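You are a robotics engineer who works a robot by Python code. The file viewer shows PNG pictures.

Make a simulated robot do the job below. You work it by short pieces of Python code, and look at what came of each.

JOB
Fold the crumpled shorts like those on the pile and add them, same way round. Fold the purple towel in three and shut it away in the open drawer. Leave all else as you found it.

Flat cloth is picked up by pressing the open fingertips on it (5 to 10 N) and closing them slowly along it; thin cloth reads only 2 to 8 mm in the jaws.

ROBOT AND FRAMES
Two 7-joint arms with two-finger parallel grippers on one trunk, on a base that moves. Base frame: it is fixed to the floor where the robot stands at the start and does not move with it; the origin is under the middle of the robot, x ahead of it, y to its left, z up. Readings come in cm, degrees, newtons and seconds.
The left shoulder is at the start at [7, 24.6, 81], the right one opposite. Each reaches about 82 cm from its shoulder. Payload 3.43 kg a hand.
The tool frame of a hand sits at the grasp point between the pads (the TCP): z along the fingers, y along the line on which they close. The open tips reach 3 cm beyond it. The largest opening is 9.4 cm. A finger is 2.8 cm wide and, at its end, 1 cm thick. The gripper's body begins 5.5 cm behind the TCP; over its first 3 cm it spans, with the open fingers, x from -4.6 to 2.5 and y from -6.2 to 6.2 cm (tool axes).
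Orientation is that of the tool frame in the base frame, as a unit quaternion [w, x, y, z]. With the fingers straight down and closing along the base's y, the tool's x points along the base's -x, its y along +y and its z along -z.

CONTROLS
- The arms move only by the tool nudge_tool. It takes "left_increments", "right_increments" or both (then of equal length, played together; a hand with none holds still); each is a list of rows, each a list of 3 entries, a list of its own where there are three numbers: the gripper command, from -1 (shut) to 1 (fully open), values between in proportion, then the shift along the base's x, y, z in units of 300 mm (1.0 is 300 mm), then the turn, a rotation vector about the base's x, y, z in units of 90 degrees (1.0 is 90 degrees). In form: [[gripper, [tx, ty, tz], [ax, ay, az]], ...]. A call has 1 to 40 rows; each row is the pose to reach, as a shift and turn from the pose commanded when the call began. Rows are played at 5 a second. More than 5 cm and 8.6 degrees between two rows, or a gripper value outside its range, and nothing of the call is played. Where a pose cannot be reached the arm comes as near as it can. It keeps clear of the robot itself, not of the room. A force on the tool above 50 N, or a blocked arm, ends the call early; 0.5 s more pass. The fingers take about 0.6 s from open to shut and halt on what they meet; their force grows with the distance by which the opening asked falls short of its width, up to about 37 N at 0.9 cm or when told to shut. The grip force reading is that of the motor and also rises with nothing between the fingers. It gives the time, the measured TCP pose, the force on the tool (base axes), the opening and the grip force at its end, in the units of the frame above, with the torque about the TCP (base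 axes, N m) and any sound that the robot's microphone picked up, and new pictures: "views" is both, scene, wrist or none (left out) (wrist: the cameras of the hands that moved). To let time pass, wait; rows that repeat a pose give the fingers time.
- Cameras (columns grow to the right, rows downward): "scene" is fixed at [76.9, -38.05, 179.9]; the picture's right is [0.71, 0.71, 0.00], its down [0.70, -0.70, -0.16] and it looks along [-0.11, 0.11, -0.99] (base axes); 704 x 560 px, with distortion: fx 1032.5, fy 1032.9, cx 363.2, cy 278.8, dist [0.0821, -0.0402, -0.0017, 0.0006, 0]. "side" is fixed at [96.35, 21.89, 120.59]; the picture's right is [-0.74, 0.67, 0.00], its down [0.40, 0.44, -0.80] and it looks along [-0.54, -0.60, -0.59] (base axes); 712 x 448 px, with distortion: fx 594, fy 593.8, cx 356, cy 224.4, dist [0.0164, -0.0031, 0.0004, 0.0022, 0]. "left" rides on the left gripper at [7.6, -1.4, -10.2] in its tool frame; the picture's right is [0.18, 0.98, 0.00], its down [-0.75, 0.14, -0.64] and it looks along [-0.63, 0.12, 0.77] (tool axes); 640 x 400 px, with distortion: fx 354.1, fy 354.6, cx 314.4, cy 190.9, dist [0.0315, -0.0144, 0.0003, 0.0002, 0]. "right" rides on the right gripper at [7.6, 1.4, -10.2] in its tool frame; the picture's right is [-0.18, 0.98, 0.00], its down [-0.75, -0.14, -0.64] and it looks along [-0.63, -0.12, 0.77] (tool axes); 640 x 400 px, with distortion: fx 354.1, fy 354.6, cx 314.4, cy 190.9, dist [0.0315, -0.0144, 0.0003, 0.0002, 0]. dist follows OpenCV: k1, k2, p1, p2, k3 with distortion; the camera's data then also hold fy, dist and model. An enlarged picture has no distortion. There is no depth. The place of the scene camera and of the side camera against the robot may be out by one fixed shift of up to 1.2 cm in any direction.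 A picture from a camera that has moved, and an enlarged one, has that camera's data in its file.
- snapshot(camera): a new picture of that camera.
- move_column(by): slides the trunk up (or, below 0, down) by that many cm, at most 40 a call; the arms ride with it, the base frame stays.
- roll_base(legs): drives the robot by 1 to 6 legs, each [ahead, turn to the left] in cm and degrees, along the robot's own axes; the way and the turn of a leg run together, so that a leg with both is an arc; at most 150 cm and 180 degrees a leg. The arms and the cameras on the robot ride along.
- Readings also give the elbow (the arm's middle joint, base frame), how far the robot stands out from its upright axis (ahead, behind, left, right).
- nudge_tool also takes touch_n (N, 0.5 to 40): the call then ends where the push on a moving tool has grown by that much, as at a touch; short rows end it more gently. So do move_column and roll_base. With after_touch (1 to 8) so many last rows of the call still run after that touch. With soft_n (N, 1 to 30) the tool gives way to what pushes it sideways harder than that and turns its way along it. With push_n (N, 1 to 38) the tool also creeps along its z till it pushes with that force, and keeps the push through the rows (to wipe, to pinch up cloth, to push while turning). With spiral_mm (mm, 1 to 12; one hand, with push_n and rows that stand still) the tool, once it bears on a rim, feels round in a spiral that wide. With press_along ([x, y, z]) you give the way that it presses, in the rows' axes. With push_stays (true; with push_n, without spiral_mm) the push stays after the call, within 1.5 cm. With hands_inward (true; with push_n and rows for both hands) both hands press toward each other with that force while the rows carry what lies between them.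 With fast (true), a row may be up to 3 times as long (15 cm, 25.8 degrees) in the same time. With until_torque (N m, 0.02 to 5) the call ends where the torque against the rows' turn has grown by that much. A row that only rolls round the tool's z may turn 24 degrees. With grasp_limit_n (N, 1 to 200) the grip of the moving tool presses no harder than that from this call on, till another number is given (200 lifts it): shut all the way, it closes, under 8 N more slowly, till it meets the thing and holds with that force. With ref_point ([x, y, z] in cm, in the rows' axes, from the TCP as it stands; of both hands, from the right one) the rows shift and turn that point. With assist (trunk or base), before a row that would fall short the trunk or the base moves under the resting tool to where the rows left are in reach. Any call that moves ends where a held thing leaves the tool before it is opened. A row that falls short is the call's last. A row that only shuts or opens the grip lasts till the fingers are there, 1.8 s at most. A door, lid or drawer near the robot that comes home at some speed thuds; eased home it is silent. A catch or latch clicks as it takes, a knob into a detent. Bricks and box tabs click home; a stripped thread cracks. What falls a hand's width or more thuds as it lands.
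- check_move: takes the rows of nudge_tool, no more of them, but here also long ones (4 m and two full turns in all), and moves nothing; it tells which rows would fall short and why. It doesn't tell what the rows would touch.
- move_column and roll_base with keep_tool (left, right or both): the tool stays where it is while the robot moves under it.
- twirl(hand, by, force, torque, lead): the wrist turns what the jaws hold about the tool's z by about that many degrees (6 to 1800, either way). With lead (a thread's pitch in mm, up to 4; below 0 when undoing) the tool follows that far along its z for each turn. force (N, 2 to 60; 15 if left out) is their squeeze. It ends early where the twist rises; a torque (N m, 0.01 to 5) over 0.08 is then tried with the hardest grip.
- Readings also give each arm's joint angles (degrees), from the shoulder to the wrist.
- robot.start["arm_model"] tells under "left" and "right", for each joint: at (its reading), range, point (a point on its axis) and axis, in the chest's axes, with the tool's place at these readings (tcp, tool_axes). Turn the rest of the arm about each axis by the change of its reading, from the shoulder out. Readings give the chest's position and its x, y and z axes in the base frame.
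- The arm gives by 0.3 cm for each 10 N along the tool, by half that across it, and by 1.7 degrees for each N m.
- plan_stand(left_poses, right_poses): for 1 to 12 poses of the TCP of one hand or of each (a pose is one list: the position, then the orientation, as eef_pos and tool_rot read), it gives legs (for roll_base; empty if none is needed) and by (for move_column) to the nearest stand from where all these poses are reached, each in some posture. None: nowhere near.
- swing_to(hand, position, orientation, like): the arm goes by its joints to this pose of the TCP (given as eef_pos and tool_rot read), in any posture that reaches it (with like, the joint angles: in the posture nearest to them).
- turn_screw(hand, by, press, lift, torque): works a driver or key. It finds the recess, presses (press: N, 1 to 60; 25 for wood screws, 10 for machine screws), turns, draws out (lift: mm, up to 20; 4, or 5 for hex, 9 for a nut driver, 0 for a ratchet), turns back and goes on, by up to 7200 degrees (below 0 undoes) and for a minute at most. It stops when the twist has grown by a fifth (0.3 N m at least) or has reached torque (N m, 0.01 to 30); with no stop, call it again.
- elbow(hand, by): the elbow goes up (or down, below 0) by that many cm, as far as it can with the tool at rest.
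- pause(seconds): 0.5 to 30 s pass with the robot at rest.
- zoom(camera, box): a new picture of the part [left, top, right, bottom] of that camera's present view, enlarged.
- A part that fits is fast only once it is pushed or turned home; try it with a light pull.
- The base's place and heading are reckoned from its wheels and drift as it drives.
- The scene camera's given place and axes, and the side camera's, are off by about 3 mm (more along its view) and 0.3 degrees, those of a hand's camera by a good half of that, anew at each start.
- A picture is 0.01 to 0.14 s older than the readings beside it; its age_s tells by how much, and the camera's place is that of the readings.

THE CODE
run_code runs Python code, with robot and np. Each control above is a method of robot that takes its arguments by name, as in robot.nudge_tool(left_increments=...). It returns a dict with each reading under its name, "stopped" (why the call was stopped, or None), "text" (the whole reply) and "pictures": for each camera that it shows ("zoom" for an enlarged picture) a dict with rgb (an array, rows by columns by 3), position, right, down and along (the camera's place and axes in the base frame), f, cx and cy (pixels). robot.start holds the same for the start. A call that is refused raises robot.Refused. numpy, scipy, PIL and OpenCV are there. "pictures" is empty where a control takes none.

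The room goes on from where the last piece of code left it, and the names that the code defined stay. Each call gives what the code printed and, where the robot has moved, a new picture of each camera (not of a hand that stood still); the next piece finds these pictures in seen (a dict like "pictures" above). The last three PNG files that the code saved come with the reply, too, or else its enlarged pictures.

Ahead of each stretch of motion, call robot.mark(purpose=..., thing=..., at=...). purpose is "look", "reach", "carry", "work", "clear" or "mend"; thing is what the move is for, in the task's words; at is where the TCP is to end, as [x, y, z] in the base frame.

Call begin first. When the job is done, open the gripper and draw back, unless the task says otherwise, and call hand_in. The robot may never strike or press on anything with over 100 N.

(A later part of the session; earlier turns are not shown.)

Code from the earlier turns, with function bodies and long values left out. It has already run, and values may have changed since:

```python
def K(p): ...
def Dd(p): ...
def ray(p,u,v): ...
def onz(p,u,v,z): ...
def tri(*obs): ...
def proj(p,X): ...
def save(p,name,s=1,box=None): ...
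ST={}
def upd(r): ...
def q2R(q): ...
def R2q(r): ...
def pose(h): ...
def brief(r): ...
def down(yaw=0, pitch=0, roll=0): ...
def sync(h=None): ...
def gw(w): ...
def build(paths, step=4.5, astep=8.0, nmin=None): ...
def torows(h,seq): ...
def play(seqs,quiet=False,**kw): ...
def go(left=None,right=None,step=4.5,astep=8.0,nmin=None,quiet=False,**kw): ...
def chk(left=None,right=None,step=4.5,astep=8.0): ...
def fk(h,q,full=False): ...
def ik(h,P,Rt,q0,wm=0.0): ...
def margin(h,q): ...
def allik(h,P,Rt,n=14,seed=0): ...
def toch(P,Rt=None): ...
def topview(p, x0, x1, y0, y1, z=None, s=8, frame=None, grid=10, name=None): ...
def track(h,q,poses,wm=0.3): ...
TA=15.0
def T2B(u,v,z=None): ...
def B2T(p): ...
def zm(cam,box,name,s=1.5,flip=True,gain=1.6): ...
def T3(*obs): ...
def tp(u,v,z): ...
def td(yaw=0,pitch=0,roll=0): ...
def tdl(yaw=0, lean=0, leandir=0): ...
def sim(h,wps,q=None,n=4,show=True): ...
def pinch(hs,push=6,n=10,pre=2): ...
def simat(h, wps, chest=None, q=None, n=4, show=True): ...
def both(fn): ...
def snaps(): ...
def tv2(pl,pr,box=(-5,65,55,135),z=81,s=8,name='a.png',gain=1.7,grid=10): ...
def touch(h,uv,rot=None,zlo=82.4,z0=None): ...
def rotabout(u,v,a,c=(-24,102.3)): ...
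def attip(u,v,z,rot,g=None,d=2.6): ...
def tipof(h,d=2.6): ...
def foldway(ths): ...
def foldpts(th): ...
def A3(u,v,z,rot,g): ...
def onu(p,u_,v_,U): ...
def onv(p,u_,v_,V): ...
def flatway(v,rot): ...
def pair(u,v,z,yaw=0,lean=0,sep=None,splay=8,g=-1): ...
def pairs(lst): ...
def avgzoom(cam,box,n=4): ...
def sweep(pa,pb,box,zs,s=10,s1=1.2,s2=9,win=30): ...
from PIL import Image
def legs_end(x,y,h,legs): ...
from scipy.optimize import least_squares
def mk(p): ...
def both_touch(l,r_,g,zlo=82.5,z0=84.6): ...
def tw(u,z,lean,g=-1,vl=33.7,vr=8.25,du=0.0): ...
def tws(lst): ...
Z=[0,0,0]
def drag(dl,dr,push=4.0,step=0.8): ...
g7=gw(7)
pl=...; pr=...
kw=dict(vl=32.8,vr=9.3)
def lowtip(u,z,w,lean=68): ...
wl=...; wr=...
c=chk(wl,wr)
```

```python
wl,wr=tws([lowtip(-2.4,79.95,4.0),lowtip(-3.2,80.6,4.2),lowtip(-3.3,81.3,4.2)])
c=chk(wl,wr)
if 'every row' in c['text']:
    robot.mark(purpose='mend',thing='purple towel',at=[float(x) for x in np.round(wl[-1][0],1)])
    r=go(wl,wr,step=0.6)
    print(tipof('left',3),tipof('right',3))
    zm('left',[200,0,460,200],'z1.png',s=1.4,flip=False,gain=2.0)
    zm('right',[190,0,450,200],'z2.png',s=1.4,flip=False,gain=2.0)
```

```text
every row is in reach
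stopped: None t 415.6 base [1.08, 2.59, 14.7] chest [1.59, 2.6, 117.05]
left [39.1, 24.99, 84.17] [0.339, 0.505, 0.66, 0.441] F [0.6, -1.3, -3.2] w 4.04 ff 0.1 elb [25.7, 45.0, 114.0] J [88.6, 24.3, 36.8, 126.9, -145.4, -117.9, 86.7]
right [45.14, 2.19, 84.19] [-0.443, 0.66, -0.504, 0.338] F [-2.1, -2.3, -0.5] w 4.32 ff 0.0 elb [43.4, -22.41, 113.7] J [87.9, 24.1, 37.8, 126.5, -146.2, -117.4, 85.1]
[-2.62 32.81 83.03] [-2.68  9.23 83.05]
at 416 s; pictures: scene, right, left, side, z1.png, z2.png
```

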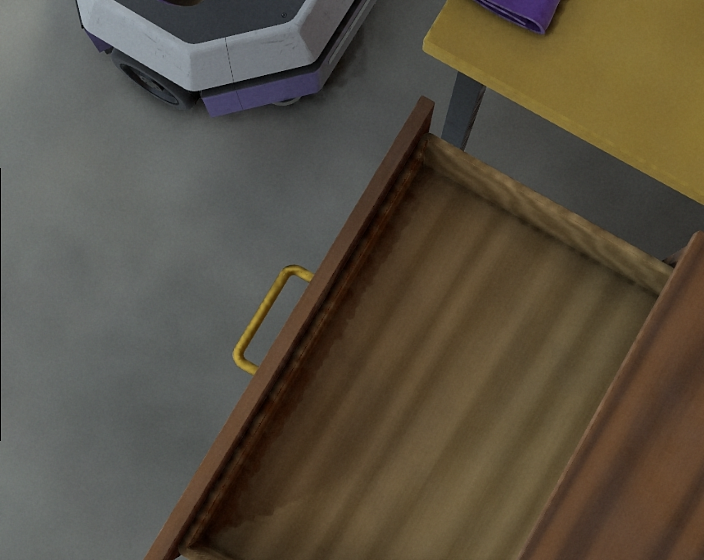

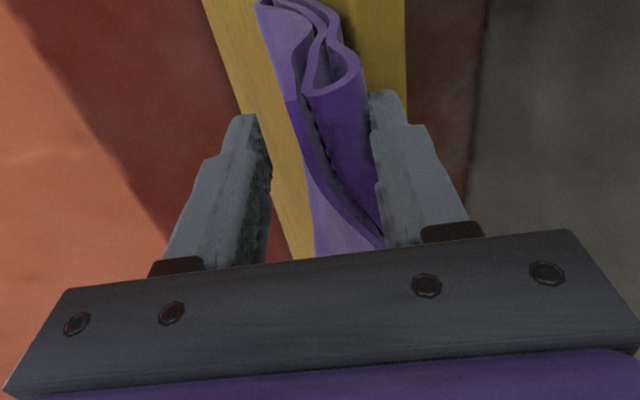

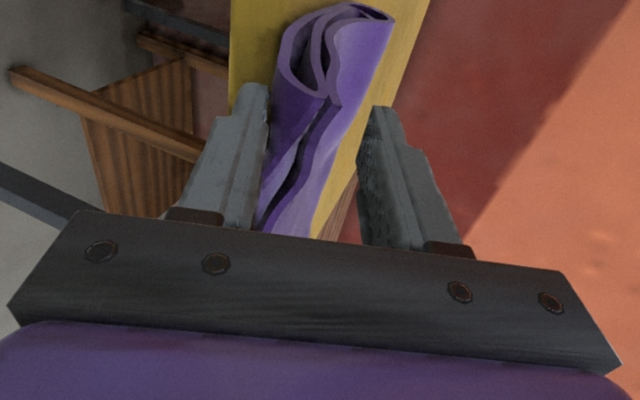

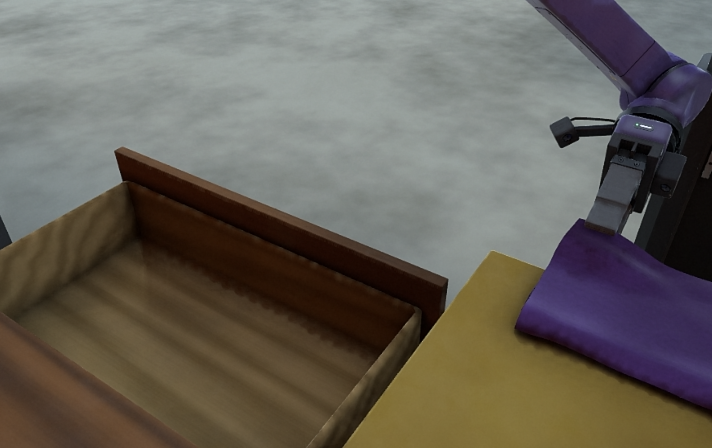

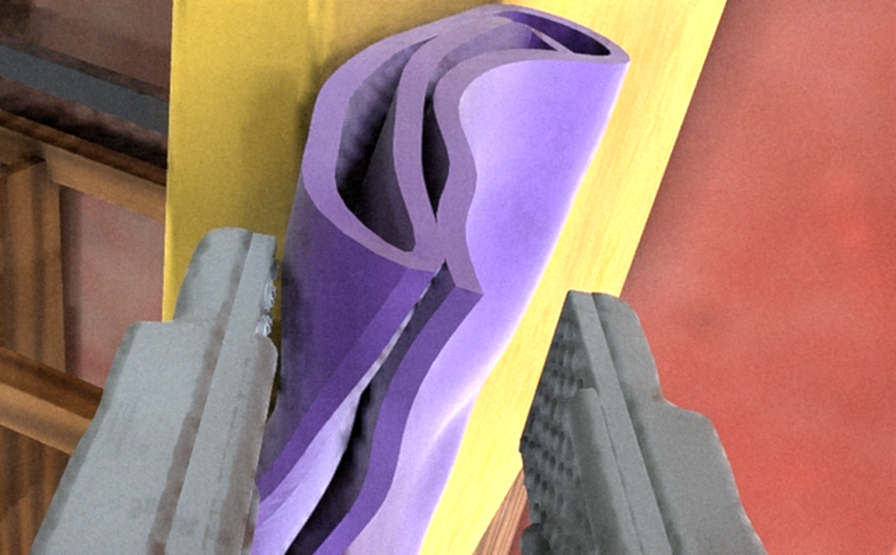

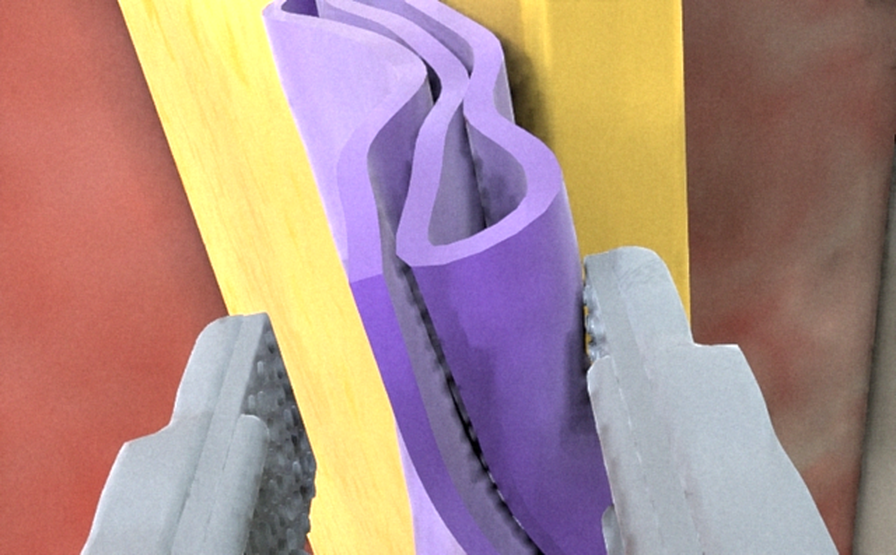

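```python
wl,wr=tws([lowtip(-1.6,81.15,3.9)])
c=chk(wl,wr)
if 'every row' in c['text']:
    robot.mark(purpose='reach',thing='purple towel',at=[float(x) for x in np.round(wl[-1][0],1)])
    r=go(wl,wr,step=0.9)
    print(tipof('left',3),tipof('right',3))
    zm('left',[200,0,460,200],'z1.png',s=1.4,flip=False,gain=2.0)
    zm('right',[190,0,450,200],'z2.png',s=1.4,flip=False,gain=2.0)
```

```text
every row is in reach
stopped: None t 416.6 base [1.08, 2.59, 14.7] chest [1.58, 2.6, 117.05]
left [40.71, 25.44, 83.95] [0.34, 0.504, 0.66, 0.441] F [-0.5, -1.5, -3.1] w 4.04 ff 0.0 elb [26.0, 44.6, 114.8] J [90.3, 23.2, 36.2, 124.6, -146.2, -113.7, 85.6]
right [46.67, 2.65, 83.94] [-0.443, 0.66, -0.504, 0.338] F [-2.5, -2.3, -0.1] w 3.92 ff 0.1 elb [43.5, -21.9, 114.4] J [89.5, 23.0, 37.3, 124.1, -146.8, -113.4, 84.0]
[-0.95 32.82 82.81] [-1.09  9.28 82.8 ]
at 417 s; pictures: scene, right, left, side, z1.png, z2.png
```

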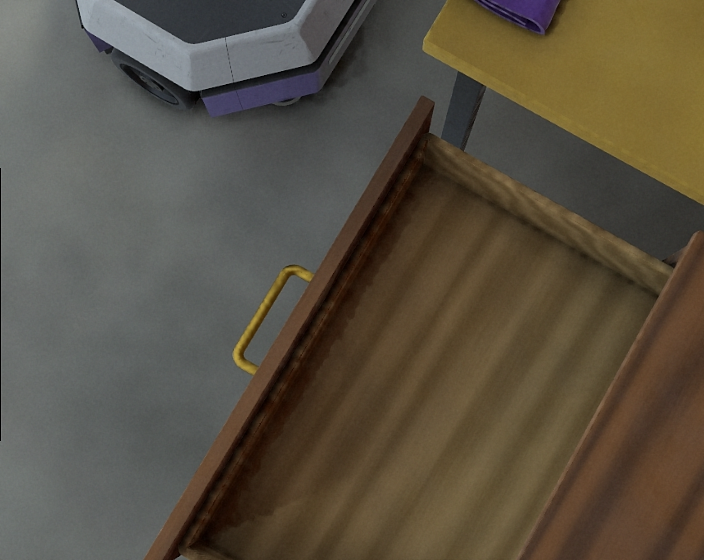

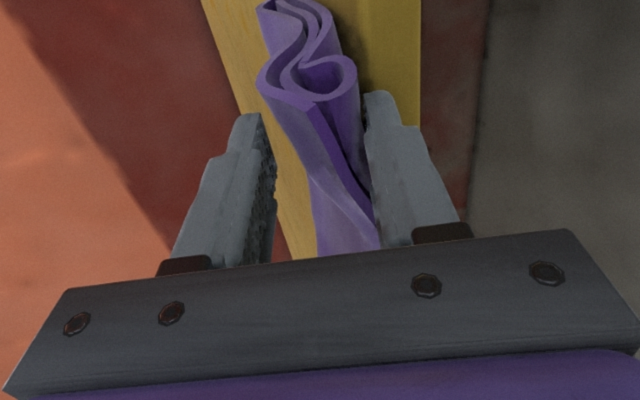

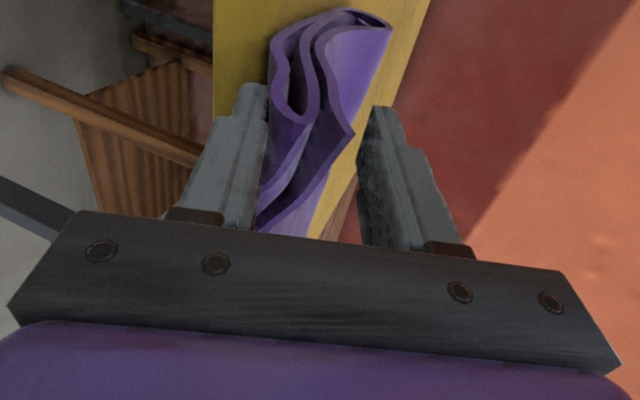

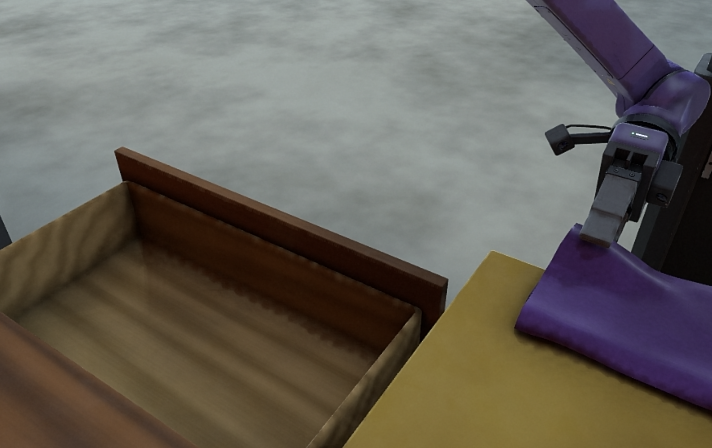

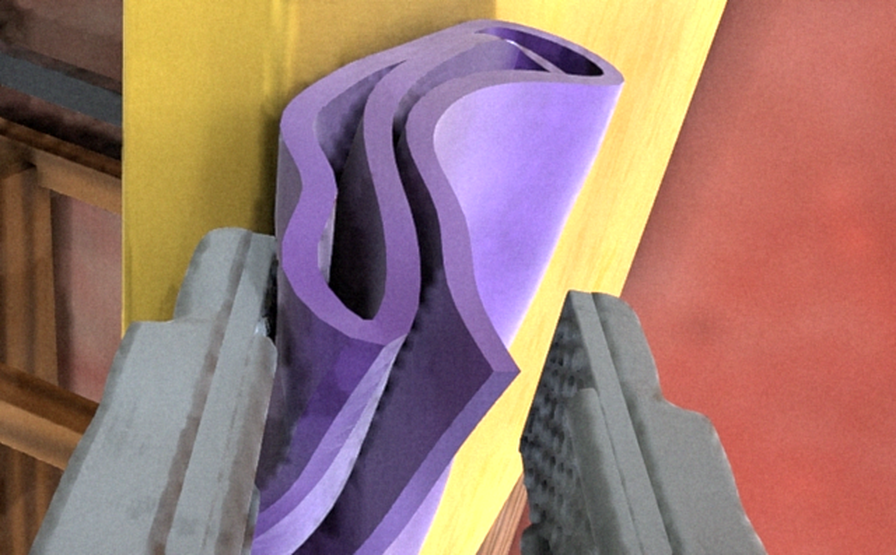

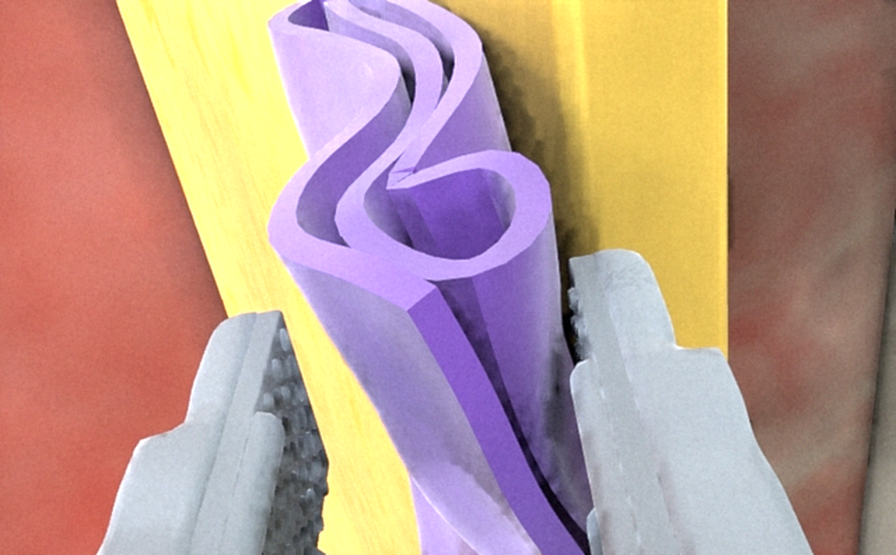

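```python
def lt2(ul,ur,z,w,g=None):
    d=lowtip((ul+ur)/2,z,w); d['du']=ul-ur
    if g is not None: d['g']=g
    return d
wl,wr=tws([lt2(-1.6,-1.85,81.15,3.0),lt2(-1.6,-2.05,81.15,2.1),lt2(-1.6,-2.15,81.15,1.3),lt2(-1.6,-2.15,81.15,0.7,-1),lt2(-1.6,-2.15,81.15,0.7,-1),lt2(-1.6,-2.15,81.15,0.7,-1)])
r=go(wl,wr,step=0.3)
r=robot.nudge_tool(left_increments=[[-1,Z,Z]],right_increments=[[-1,Z,Z]]); upd(r); brief(r)
zm('left',[200,0,460,200],'z1.png',s=1.4,flip=False,gain=2.0)
zm('right',[190,0,450,200],'z2.png',s=1.4,flip=False,gain=2.0)
```

```text
stopped: None t 419.1 base [1.08, 2.59, 14.7] chest [1.59, 2.61, 117.05]
left [40.14, 25.29, 82.4] [0.339, 0.505, 0.66, 0.441] F [0.1, -1.5, -2.9] w 0.94 ff 17.6 elb [26.1, 44.2, 113.5] J [87.6, 22.3, 35.6, 122.7, -147.0, -114.7, 87.1]
right [45.65, 2.36, 82.48] [-0.442, 0.661, -0.503, 0.338] F [-1.9, -1.9, 0.4] w 0.84 ff 19.9 elb [43.3, -21.6, 113.0] J [86.5, 22.3, 36.7, 123.0, -147.5, -115.4, 85.7]
stopped: None t 419.4 base [1.08, 2.59, 14.7] chest [1.59, 2.61, 117.05]
left [40.14, 25.29, 82.4] [0.339, 0.505, 0.66, 0.441] F [0.0, -1.2, -3.1] w 0.94 ff 17.0 elb [26.1, 44.2, 113.5] J [87.6, 22.3, 35.6, 122.7, -147.0, -114.7, 87.1]
right [45.66, 2.36, 82.48] [-0.442, 0.661, -0.503, 0.338] F [-2.0, -1.9, 0.6] w 0.84 ff 19.4 elb [43.3, -21.6, 113.0] J [86.5, 22.3, 36.7, 123.0, -147.5, -115.4, 85.7]
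at 419 s; pictures: scene, right, left, side, z1.png, z2.png
```

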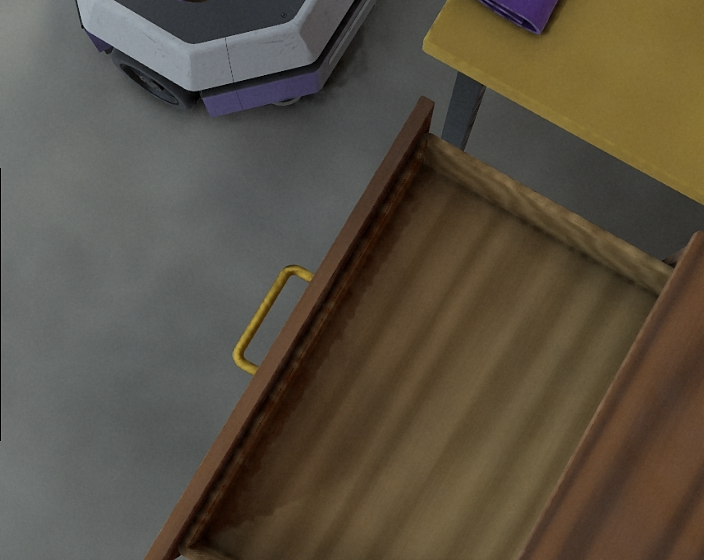

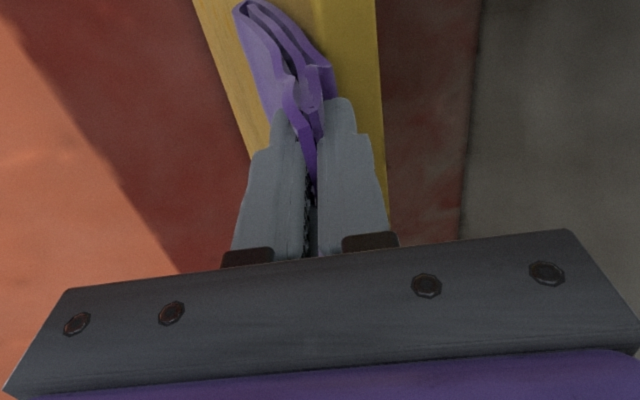

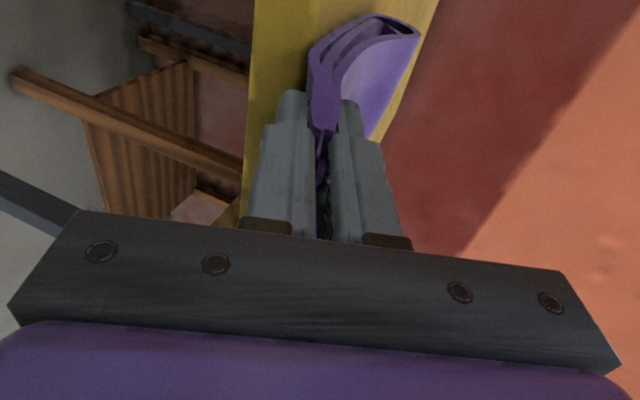

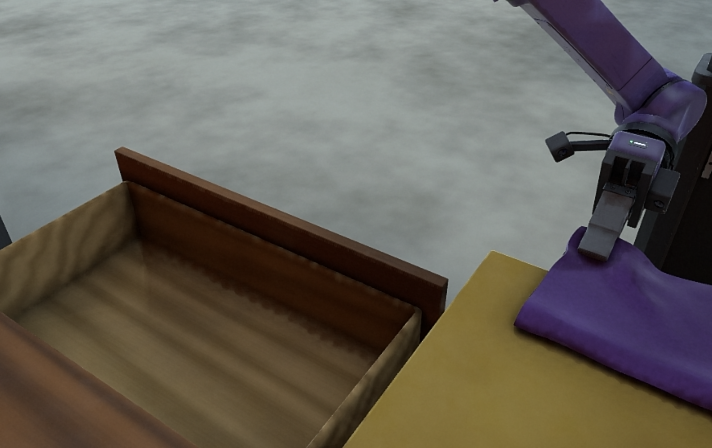

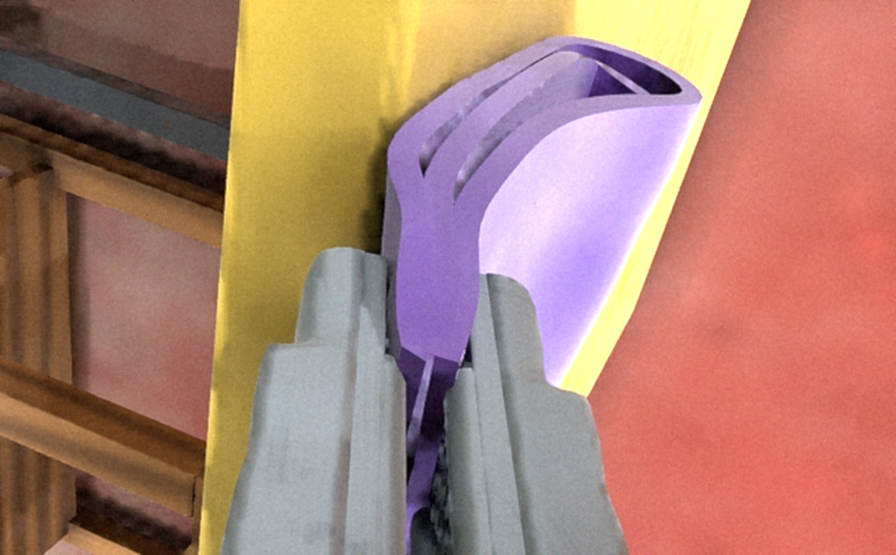

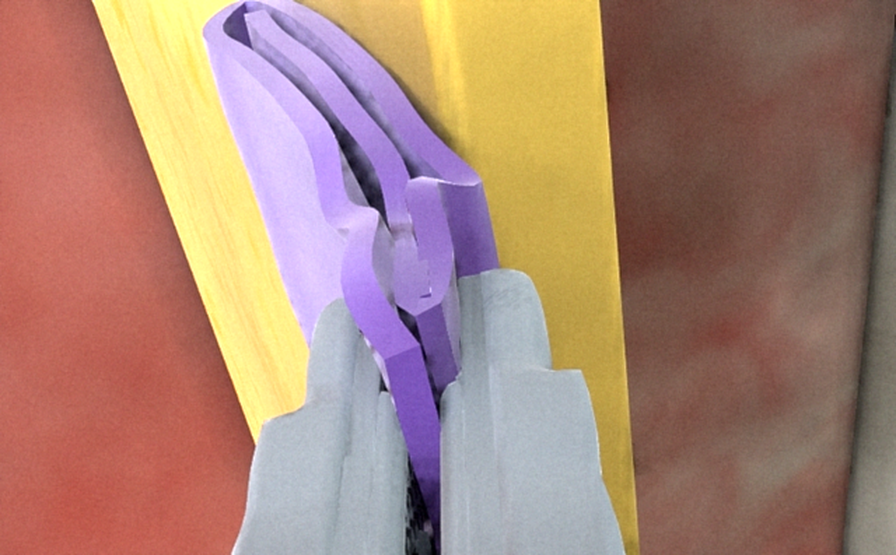

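```python
kw=dict(vl=32.8,vr=9.3)
wl,wr=tws([dict(u=-1.2,z=84,lean=63,du=0.5,**kw),dict(u=1.5,z=90,lean=50,du=0.3,**kw),dict(u=6,z=97.5,lean=30,**kw)])
c=chk(wl,wr)
if 'every row' in c['text']:
    robot.mark(purpose='carry',thing='purple towel',at=[float(x) for x in np.round(tp(15,-19,69),1)])
    r=go(wl,wr,step=2.2,astep=6)
    pl,pr=snaps()
    Image.fromarray(np.clip(np.hstack([pl['rgb'],pr['rgb']]).astype(float)*1.8,0,255).astype(np.uint8)).save('cur.png')
```

```text
every row is in reach
stopped: None t 422.3 base [1.08, 2.59, 14.7] chest [1.59, 2.6, 117.05]
left [48.64, 27.54, 99.94] [0.158, 0.587, 0.768, 0.203] F [-0.2, -0.7, -1.6] w 0.88 ff 22.7 elb [19.0, 46.8, 131.7] J [129.3, 32.6, 47.6, 117.7, -84.3, -62.7, 13.3]
right [54.61, 4.77, 99.91] [-0.204, 0.768, -0.587, 0.155] F [-1.5, -1.2, -0.8] w 0.84 ff 19.3 elb [39.0, -27.4, 130.7] J [126.6, 33.1, 50.7, 117.2, -84.5, -65.1, 13.0]
at 423 s; pictures: scene, right, left, side, cur.png
```

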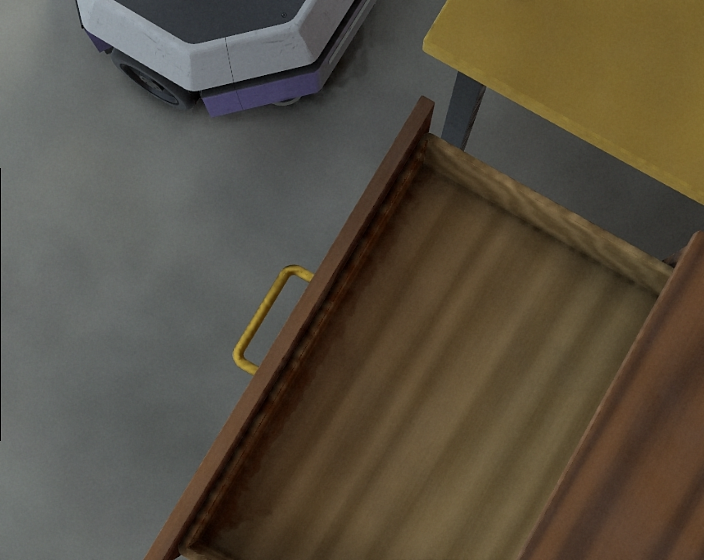

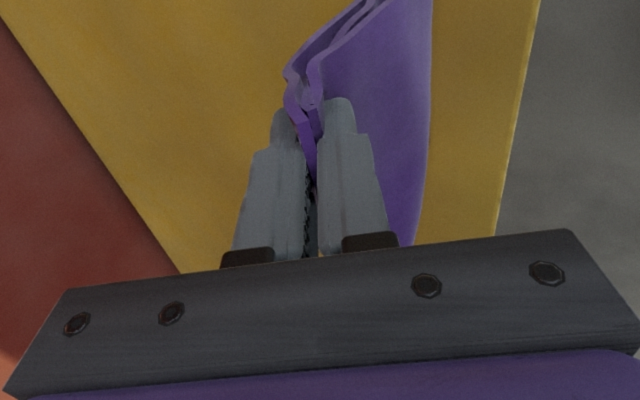

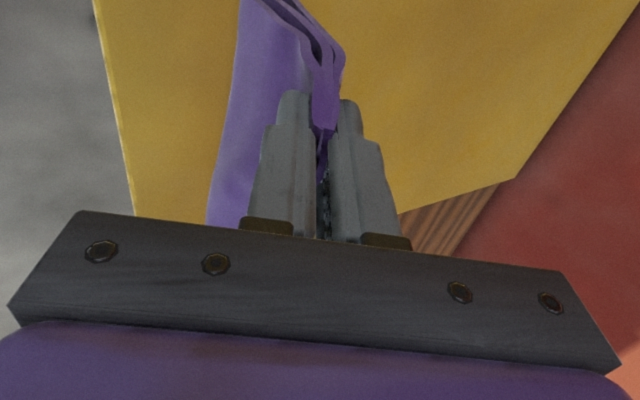

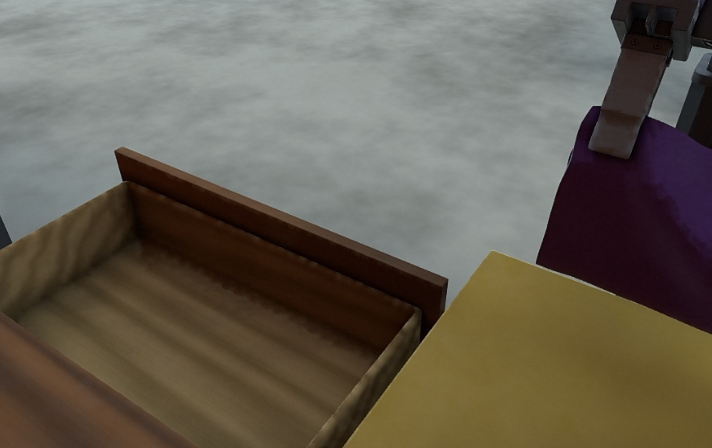

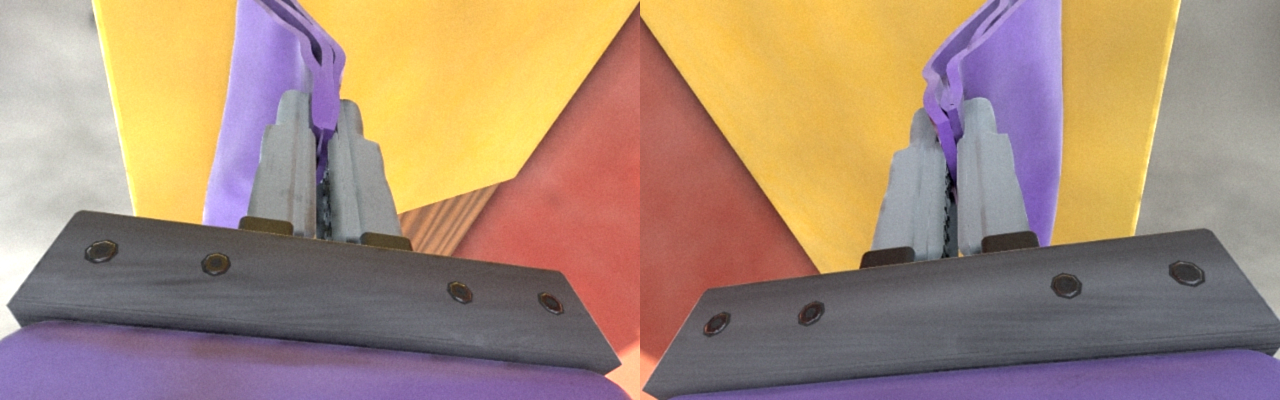

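```python
b=ST['robot x, y, heading']; b0=B2T(np.array([b[0],b[1],0])); h0=b[2]-TA
def mk(p): return [[6,p[0]],[p[1],0],[6,-(h0+p[0])]]
s=least_squares(lambda p:np.array(legs_end(b0[0],b0[1],h0,mk(p))[:2])-[-38.5,-30.5],[-88,44])
legs=[[float(round(a,1)),float(round(t,1))] for a,t in mk(s.x)]
print(legs)
r=robot.roll_base(legs=legs); upd(r); brief(r); sync()
b=ST['robot x, y, heading']; print(B2T(np.array([b[0],b[1],0])),b[2]-TA, tipof('left',3),tipof('right',3))
pl,pr=snaps()
tv2(pl,pr,box=(-8,45,-62,2),z=76.6,s=9,name='a.png',grid=5)
```

```text
[[6.0, -87.6], [44.0, 0.0], [6.0, 87.9]]
stopped: None t 433.9 base [23.75, -44.02, 15.0] chest [23.98, -44.26, 117.05]
left [70.82, -19.07, 99.93] [0.156, 0.586, 0.769, 0.203] F [0.1, -0.7, -1.2] w 0.86 ff 21.6 elb [41.0, 0.1, 131.8] J [129.5, 32.6, 47.4, 117.9, -84.2, -62.4, 13.1]
right [76.96, -41.83, 99.88] [-0.207, 0.769, -0.585, 0.153] F [-1.1, -0.8, -0.7] w 0.82 ff 18.1 elb [61.5, -74.1, 130.8] J [126.8, 33.2, 50.4, 117.4, -84.9, -64.6, 13.2]
[-38.08 -29.88   0.  ] 0.0 [ 15.33 -17.96  97.32] [ 15.37 -41.51  97.28]
at 435 s; pictures: scene, right, left, side, a.png
```

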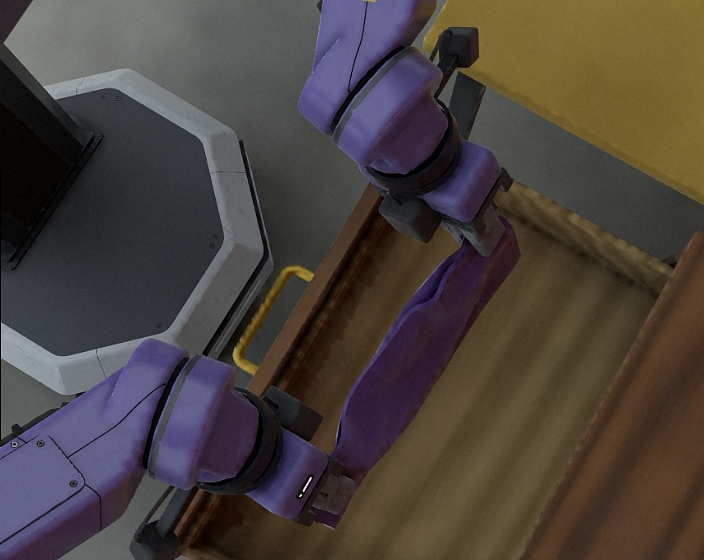

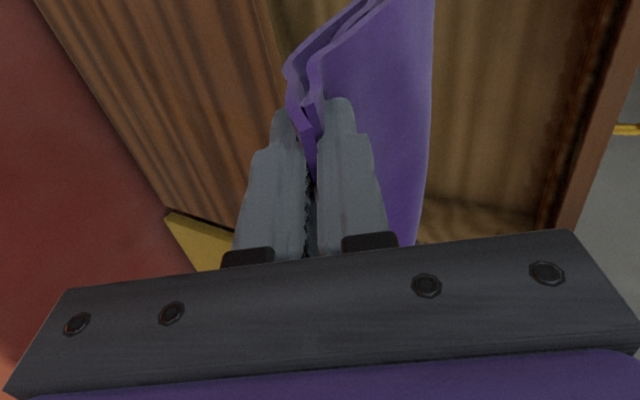

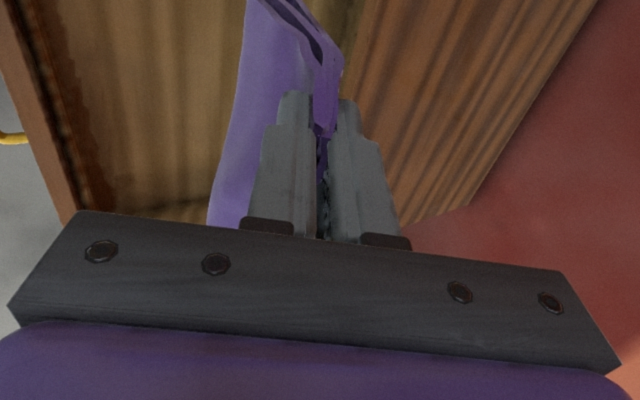

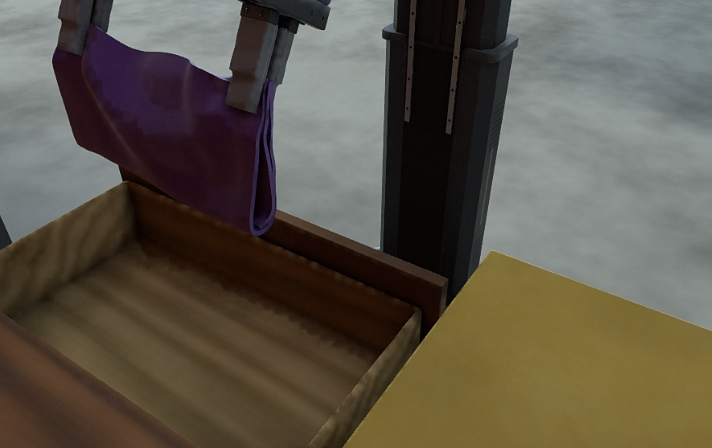

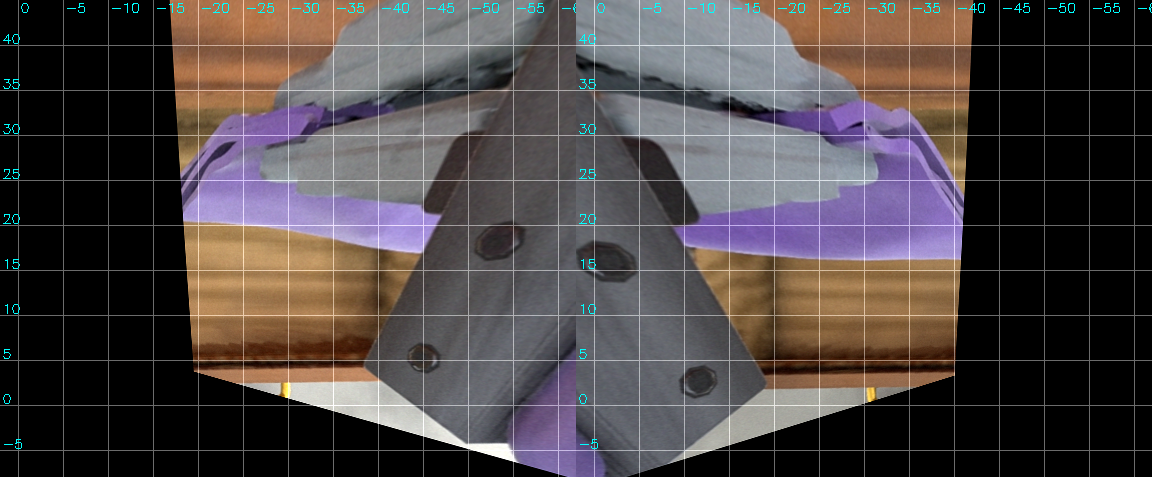

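```python
s1=robot.snapshot(camera='scene')['pictures']['scene']; s2=robot.snapshot(camera='side')['pictures']['side']
zs=zm('side',[80,160,240,260],'z1.png',s=1.3,flip=False,gain=3.0)
print('floor corner',onu(s2,137,238,4.3),onv(s2,137,238,-55.7),'wall top',onu(s2,126,182,4.3))
print('floor right wall',onv(s2,18,318,-55.7),onv(s2,80,277,-55.7))
print('towel bottom',onv(s2,258,236,-15.3),onv(s2,78,146,-44.3))
print('left wall floor',[np.round(onv(s1,*px,-5.6),1) for px in [(655,297),(560,243)]])
print('panel',B2T(onz(pl,62,222,76.6)),B2T(onz(pl,2,62,76.6)),B2T(onz(pr,575,230,76.6)),B2T(onz(pr,638,45,76.6)))
print('cab',B2T(onz(pl,345,100,78)),B2T(onz(pl,367,5,78)),B2T(onz(pr,272,105,78)),B2T(onz(pr,252,5,78)))
```

```text
floor corner [  4.3  -56.94  61.05] [  5.07 -55.7   62.08] wall top [  4.3  -55.77  72.28]
floor right wall [ 25.74 -55.7   61.61] [ 15.82 -55.7   61.73]
towel bottom [ 18.64 -15.3   88.21] [ 16.24 -44.3   87.44]
left wall floor [array([35.9, -5.6, 58.7]), array([23.2, -5.6, 59.4])]
panel [  2.81 -39.53  76.6 ] [  2.75 -23.53  76.6 ] [  1.72 -19.15  76.6 ] [  2.52 -37.19  76.6 ]
cab [ 32.66 -27.79  78.  ] [ 32.23 -17.66  78.  ] [ 34.64 -30.44  78.  ] [ 33.57 -41.49  78.  ]
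at 435 s; pictures: z1.png
```

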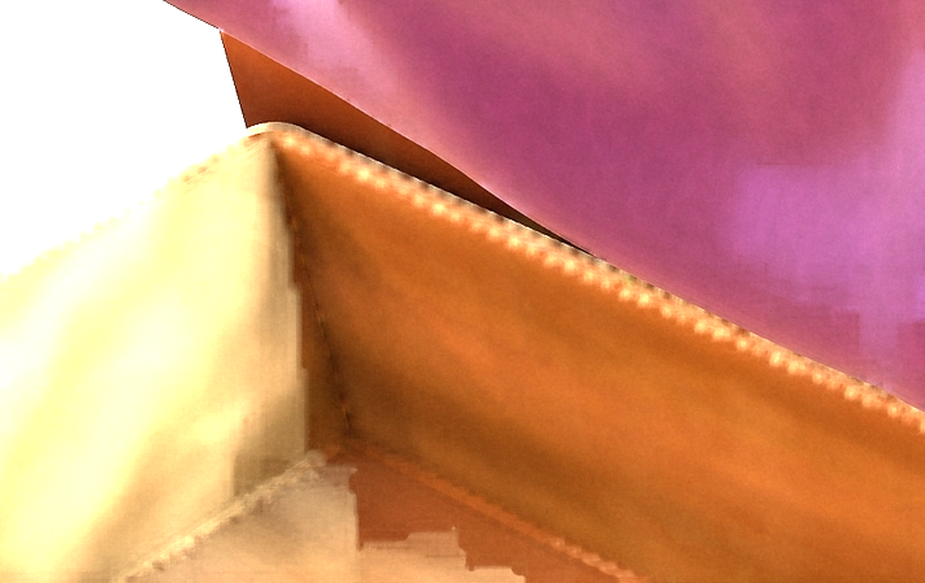

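```python
top=B2T(onz(s2,127.5,183.3,72.45)); print('inner top corner',top)
print('floor by u',onu(s2,140.5,236.1,top[0]),'by v',onv(s2,140.5,236.1,top[1]))
zm('scene',[400,110,480,190],'z1.png',s=1.1,flip=False,gain=3.5)
zm('scene',[440,190,540,290],'z2.png',s=1.1,flip=False,gain=2.5)
zm('side',[200,60,320,250],'z3.png',s=1.6,flip=False,gain=2.5)
print('towel corner',T3((s1,519,254),(s2,258,235)))
for nm,P in [('Ltip',tipof('left',3)),('Rtip',tipof('right',3))]:
    print(nm,P,proj(s2,tp(*P)),proj(s1,tp(*P)))
```

```text
inner top corner [  4.58 -55.03  72.45]
floor by u [  4.58 -55.38  62.28] by v [  4.8  -55.03  62.58]
towel corner (array([ 18.33, -15.83,  87.85]), [0.17, 0.17])
Ltip [ 15.33 -17.96  97.32] [[249.27 121.99]] [[490.57 235.03]]
Rtip [ 15.37 -41.51  97.28] [[75.77 65.59]] [[346.54 491.3 ]]
at 435 s; pictures: z1.png, z2.png, z3.png
```

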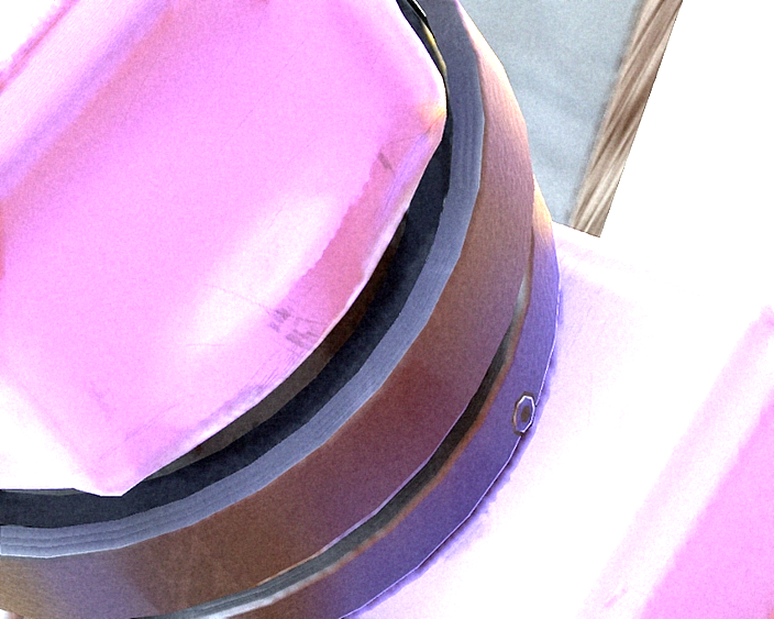

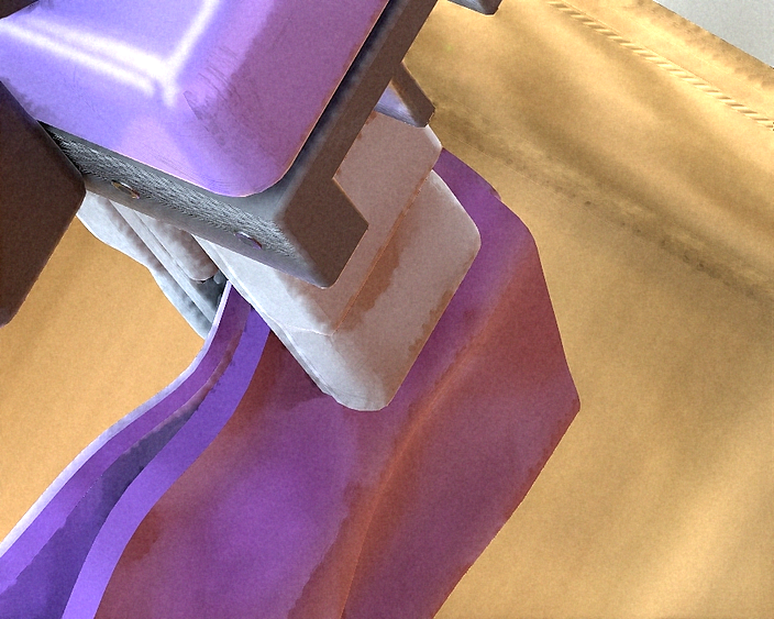

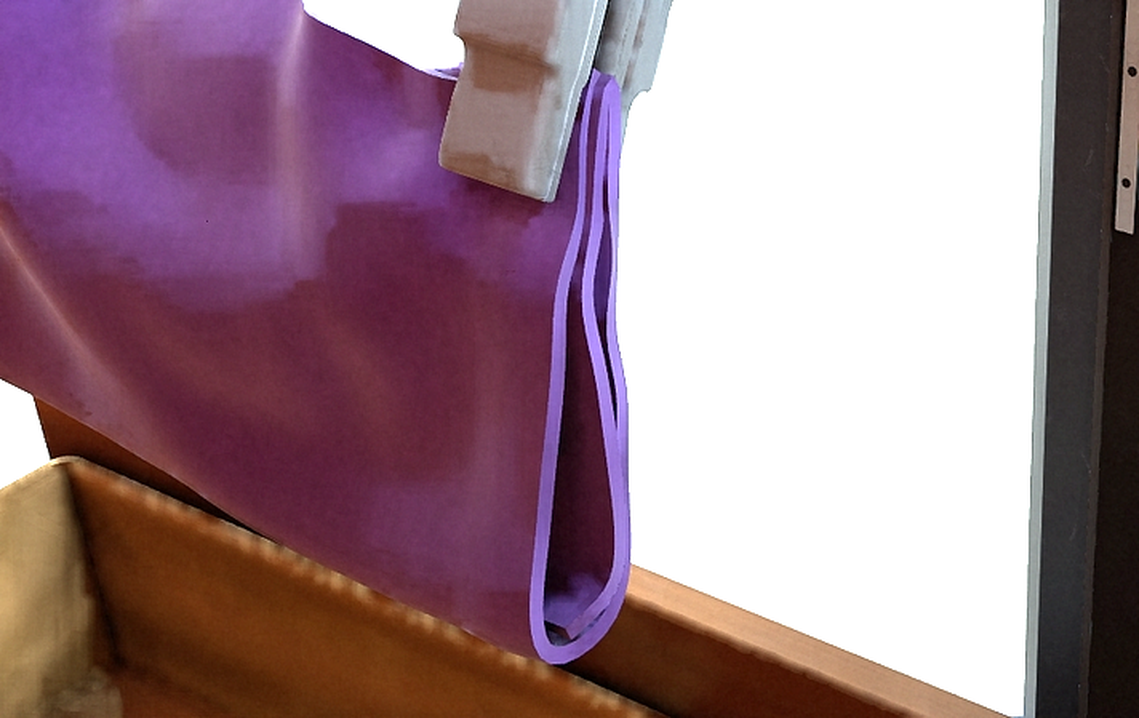

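```python
a=T3((s1,489.6,255.7),(s2,225.9,104.0)); b_=T3((s1,505.0,228.6),(s2,255.3,113.0))
print(a,b_,(a[0]+b_[0])/2)
# floor level from the two hand cameras: far floor/side-wall line
print('R cam left wall floor',[np.round(onv(pr,*px,-6.0),1) for px in [(450,198),(520,212)]])
print('L cam right wall floor',[np.round(onv(pl,*px,-55.1),1) for px in [(100,208),(190,200)]])
print('wall top',T3((s1,428,135),(s2,419,310)))
zm('left',[60,150,230,240],'z1.png',s=1.3,flip=False,gain=3.0)
zm('right',[400,160,600,260],'z2.png',s=1.3,flip=False,gain=3.0)
```

```text
(array([ 16.03, -19.8 ,  98.79]), [0.04, 0.04]) (array([ 15.86, -17.02,  98.55]), [0.29, 0.29]) [ 15.95 -18.41  98.67]
R cam left wall floor [array([16.4, -6. , 61.5]), array([ 6.1, -6. , 61.5])]
L cam right wall floor [array([  5.4, -55.1,  58.3]), array([ 18.9, -55.1,  60.6])]
wall top (array([ 4.33, -5.64, 72.37]), [0.04, 0.04])
at 435 s; pictures: z1.png, z2.png
```

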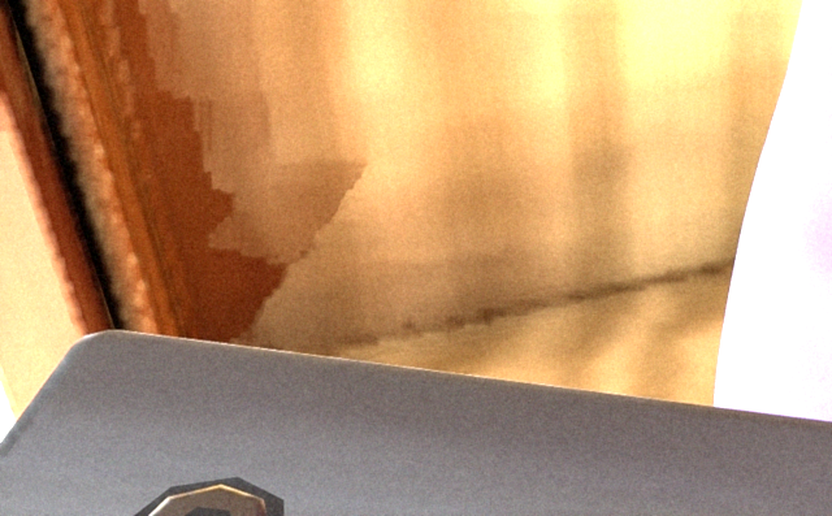

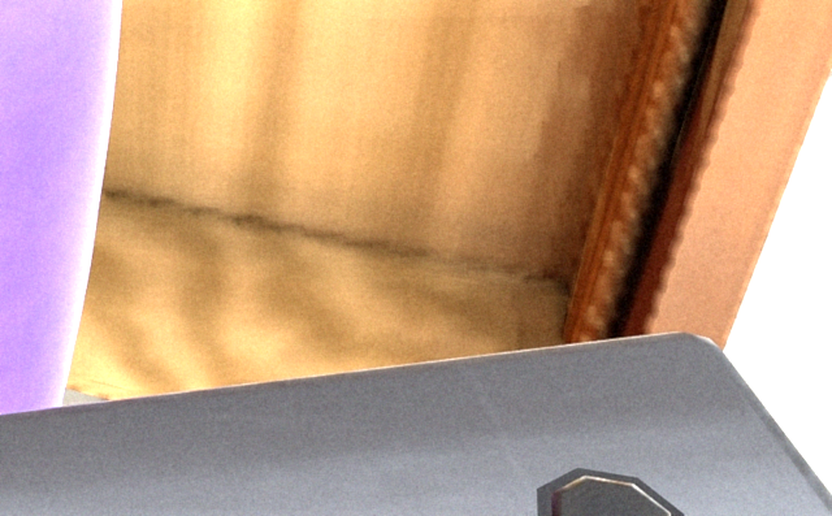

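```python
robot.mark(purpose='carry',thing='purple towel',at=[float(x) for x in np.round(tp(16,-18.7,66.8),1)])
r=robot.move_column(by=-10); upd(r); sync()
kw=dict(vl=-18.5,vr=-42.05)
wl,wr=tws([dict(u=23,z=83,lean=29,du=-0.5,**kw),dict(u=26.5,z=76.5,lean=28,du=-1.0,**kw),dict(u=26.5,z=72.6,lean=28,du=-1.0,**kw),dict(u=23.2,z=71.0,lean=26,du=-0.7,**kw),dict(u=20,z=68.2,lean=23,du=-0.3,**kw),dict(u=17.8,z=65.6,lean=21,**kw),dict(u=17,z=64.1,lean=20,**kw)])
c=chk(wl,wr)
sim('left',wl);sim('right',wr)
if 'every row' in c['text']:
    r=go(wl,wr,step=1.8,astep=6)
    pl,pr=snaps()
```

```text
every row is in reach
left [ 21.3  -18.5   85.62] [109.  31.  59.  99. -88. -67.   3.] err 0.00 margin 31
left [ 24.59 -18.5   79.15] [102.  24.  55.  86. -91. -57.  -2.] err 0.00 margin 47
left [ 24.59 -18.5   75.25] [ 99.  21.  51.  83. -94. -52.  -1.] err 0.00 margin 44
left [ 21.53 -18.5   73.7 ] [100.  23.  50.  89. -96. -52.   4.] err 0.00 margin 45
left [ 18.68 -18.5   70.96] [ 98.  23.  48.  91. -98. -52.   7.] err 0.00 margin 46
left [ 16.72 -18.5   68.4 ] [  95.   23.   47.   92. -100.  -51.    9.] err 0.00 margin 46
left [ 15.97 -18.5   66.92] [  94.   22.   47.   91. -100.  -51.    9.] err 0.00 margin 45
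right [ 21.8  -42.05  85.62] [109.  31.  60.  98. -88. -66.   2.] err 0.00 margin 31
right [ 25.59 -42.05  79.15] [102.  24.  55.  84. -89. -56.  -5.] err 0.00 margin 47
right [ 25.59 -42.05  75.25] [ 99.  21.  52.  80. -93. -51.  -3.] err 0.00 margin 44
right [ 22.23 -42.05  73.7 ] [100.  22.  49.  87. -95. -51.   2.] err 0.00 margin 44
right [ 18.98 -42.05  70.96] [ 98.  23.  48.  91. -97. -51.   6.] err 0.00 margin 45
right [ 16.72 -42.05  68.4 ] [  96.   23.   47.   92. -100.  -51.    8.] err 0.00 margin 46
right [ 15.97 -42.05  66.92] [  94.   22.   47.   91. -100.  -50.    9.] err 0.00 margin 45
stopped: None t 442.1 base [23.76, -44.02, 15.0] chest [23.96, -44.23, 106.74]
left [73.0, -19.04, 66.84] [0.107, 0.6, 0.78, 0.14] F [0.3, -0.6, -0.7] w 0.84 ff 22.1 elb [49.4, -3.9, 108.0] J [97.1, 19.6, 42.6, 91.9, -99.6, -47.0, 10.3]
right [79.14, -41.72, 66.83] [-0.139, 0.78, -0.601, 0.105] F [-0.6, -0.5, -0.2] w 0.82 ff 18.5 elb [66.2, -67.2, 107.5] J [95.8, 21.1, 44.5, 91.7, -99.5, -48.4, 9.3]
at 442 s; pictures: scene, right, left, side
```

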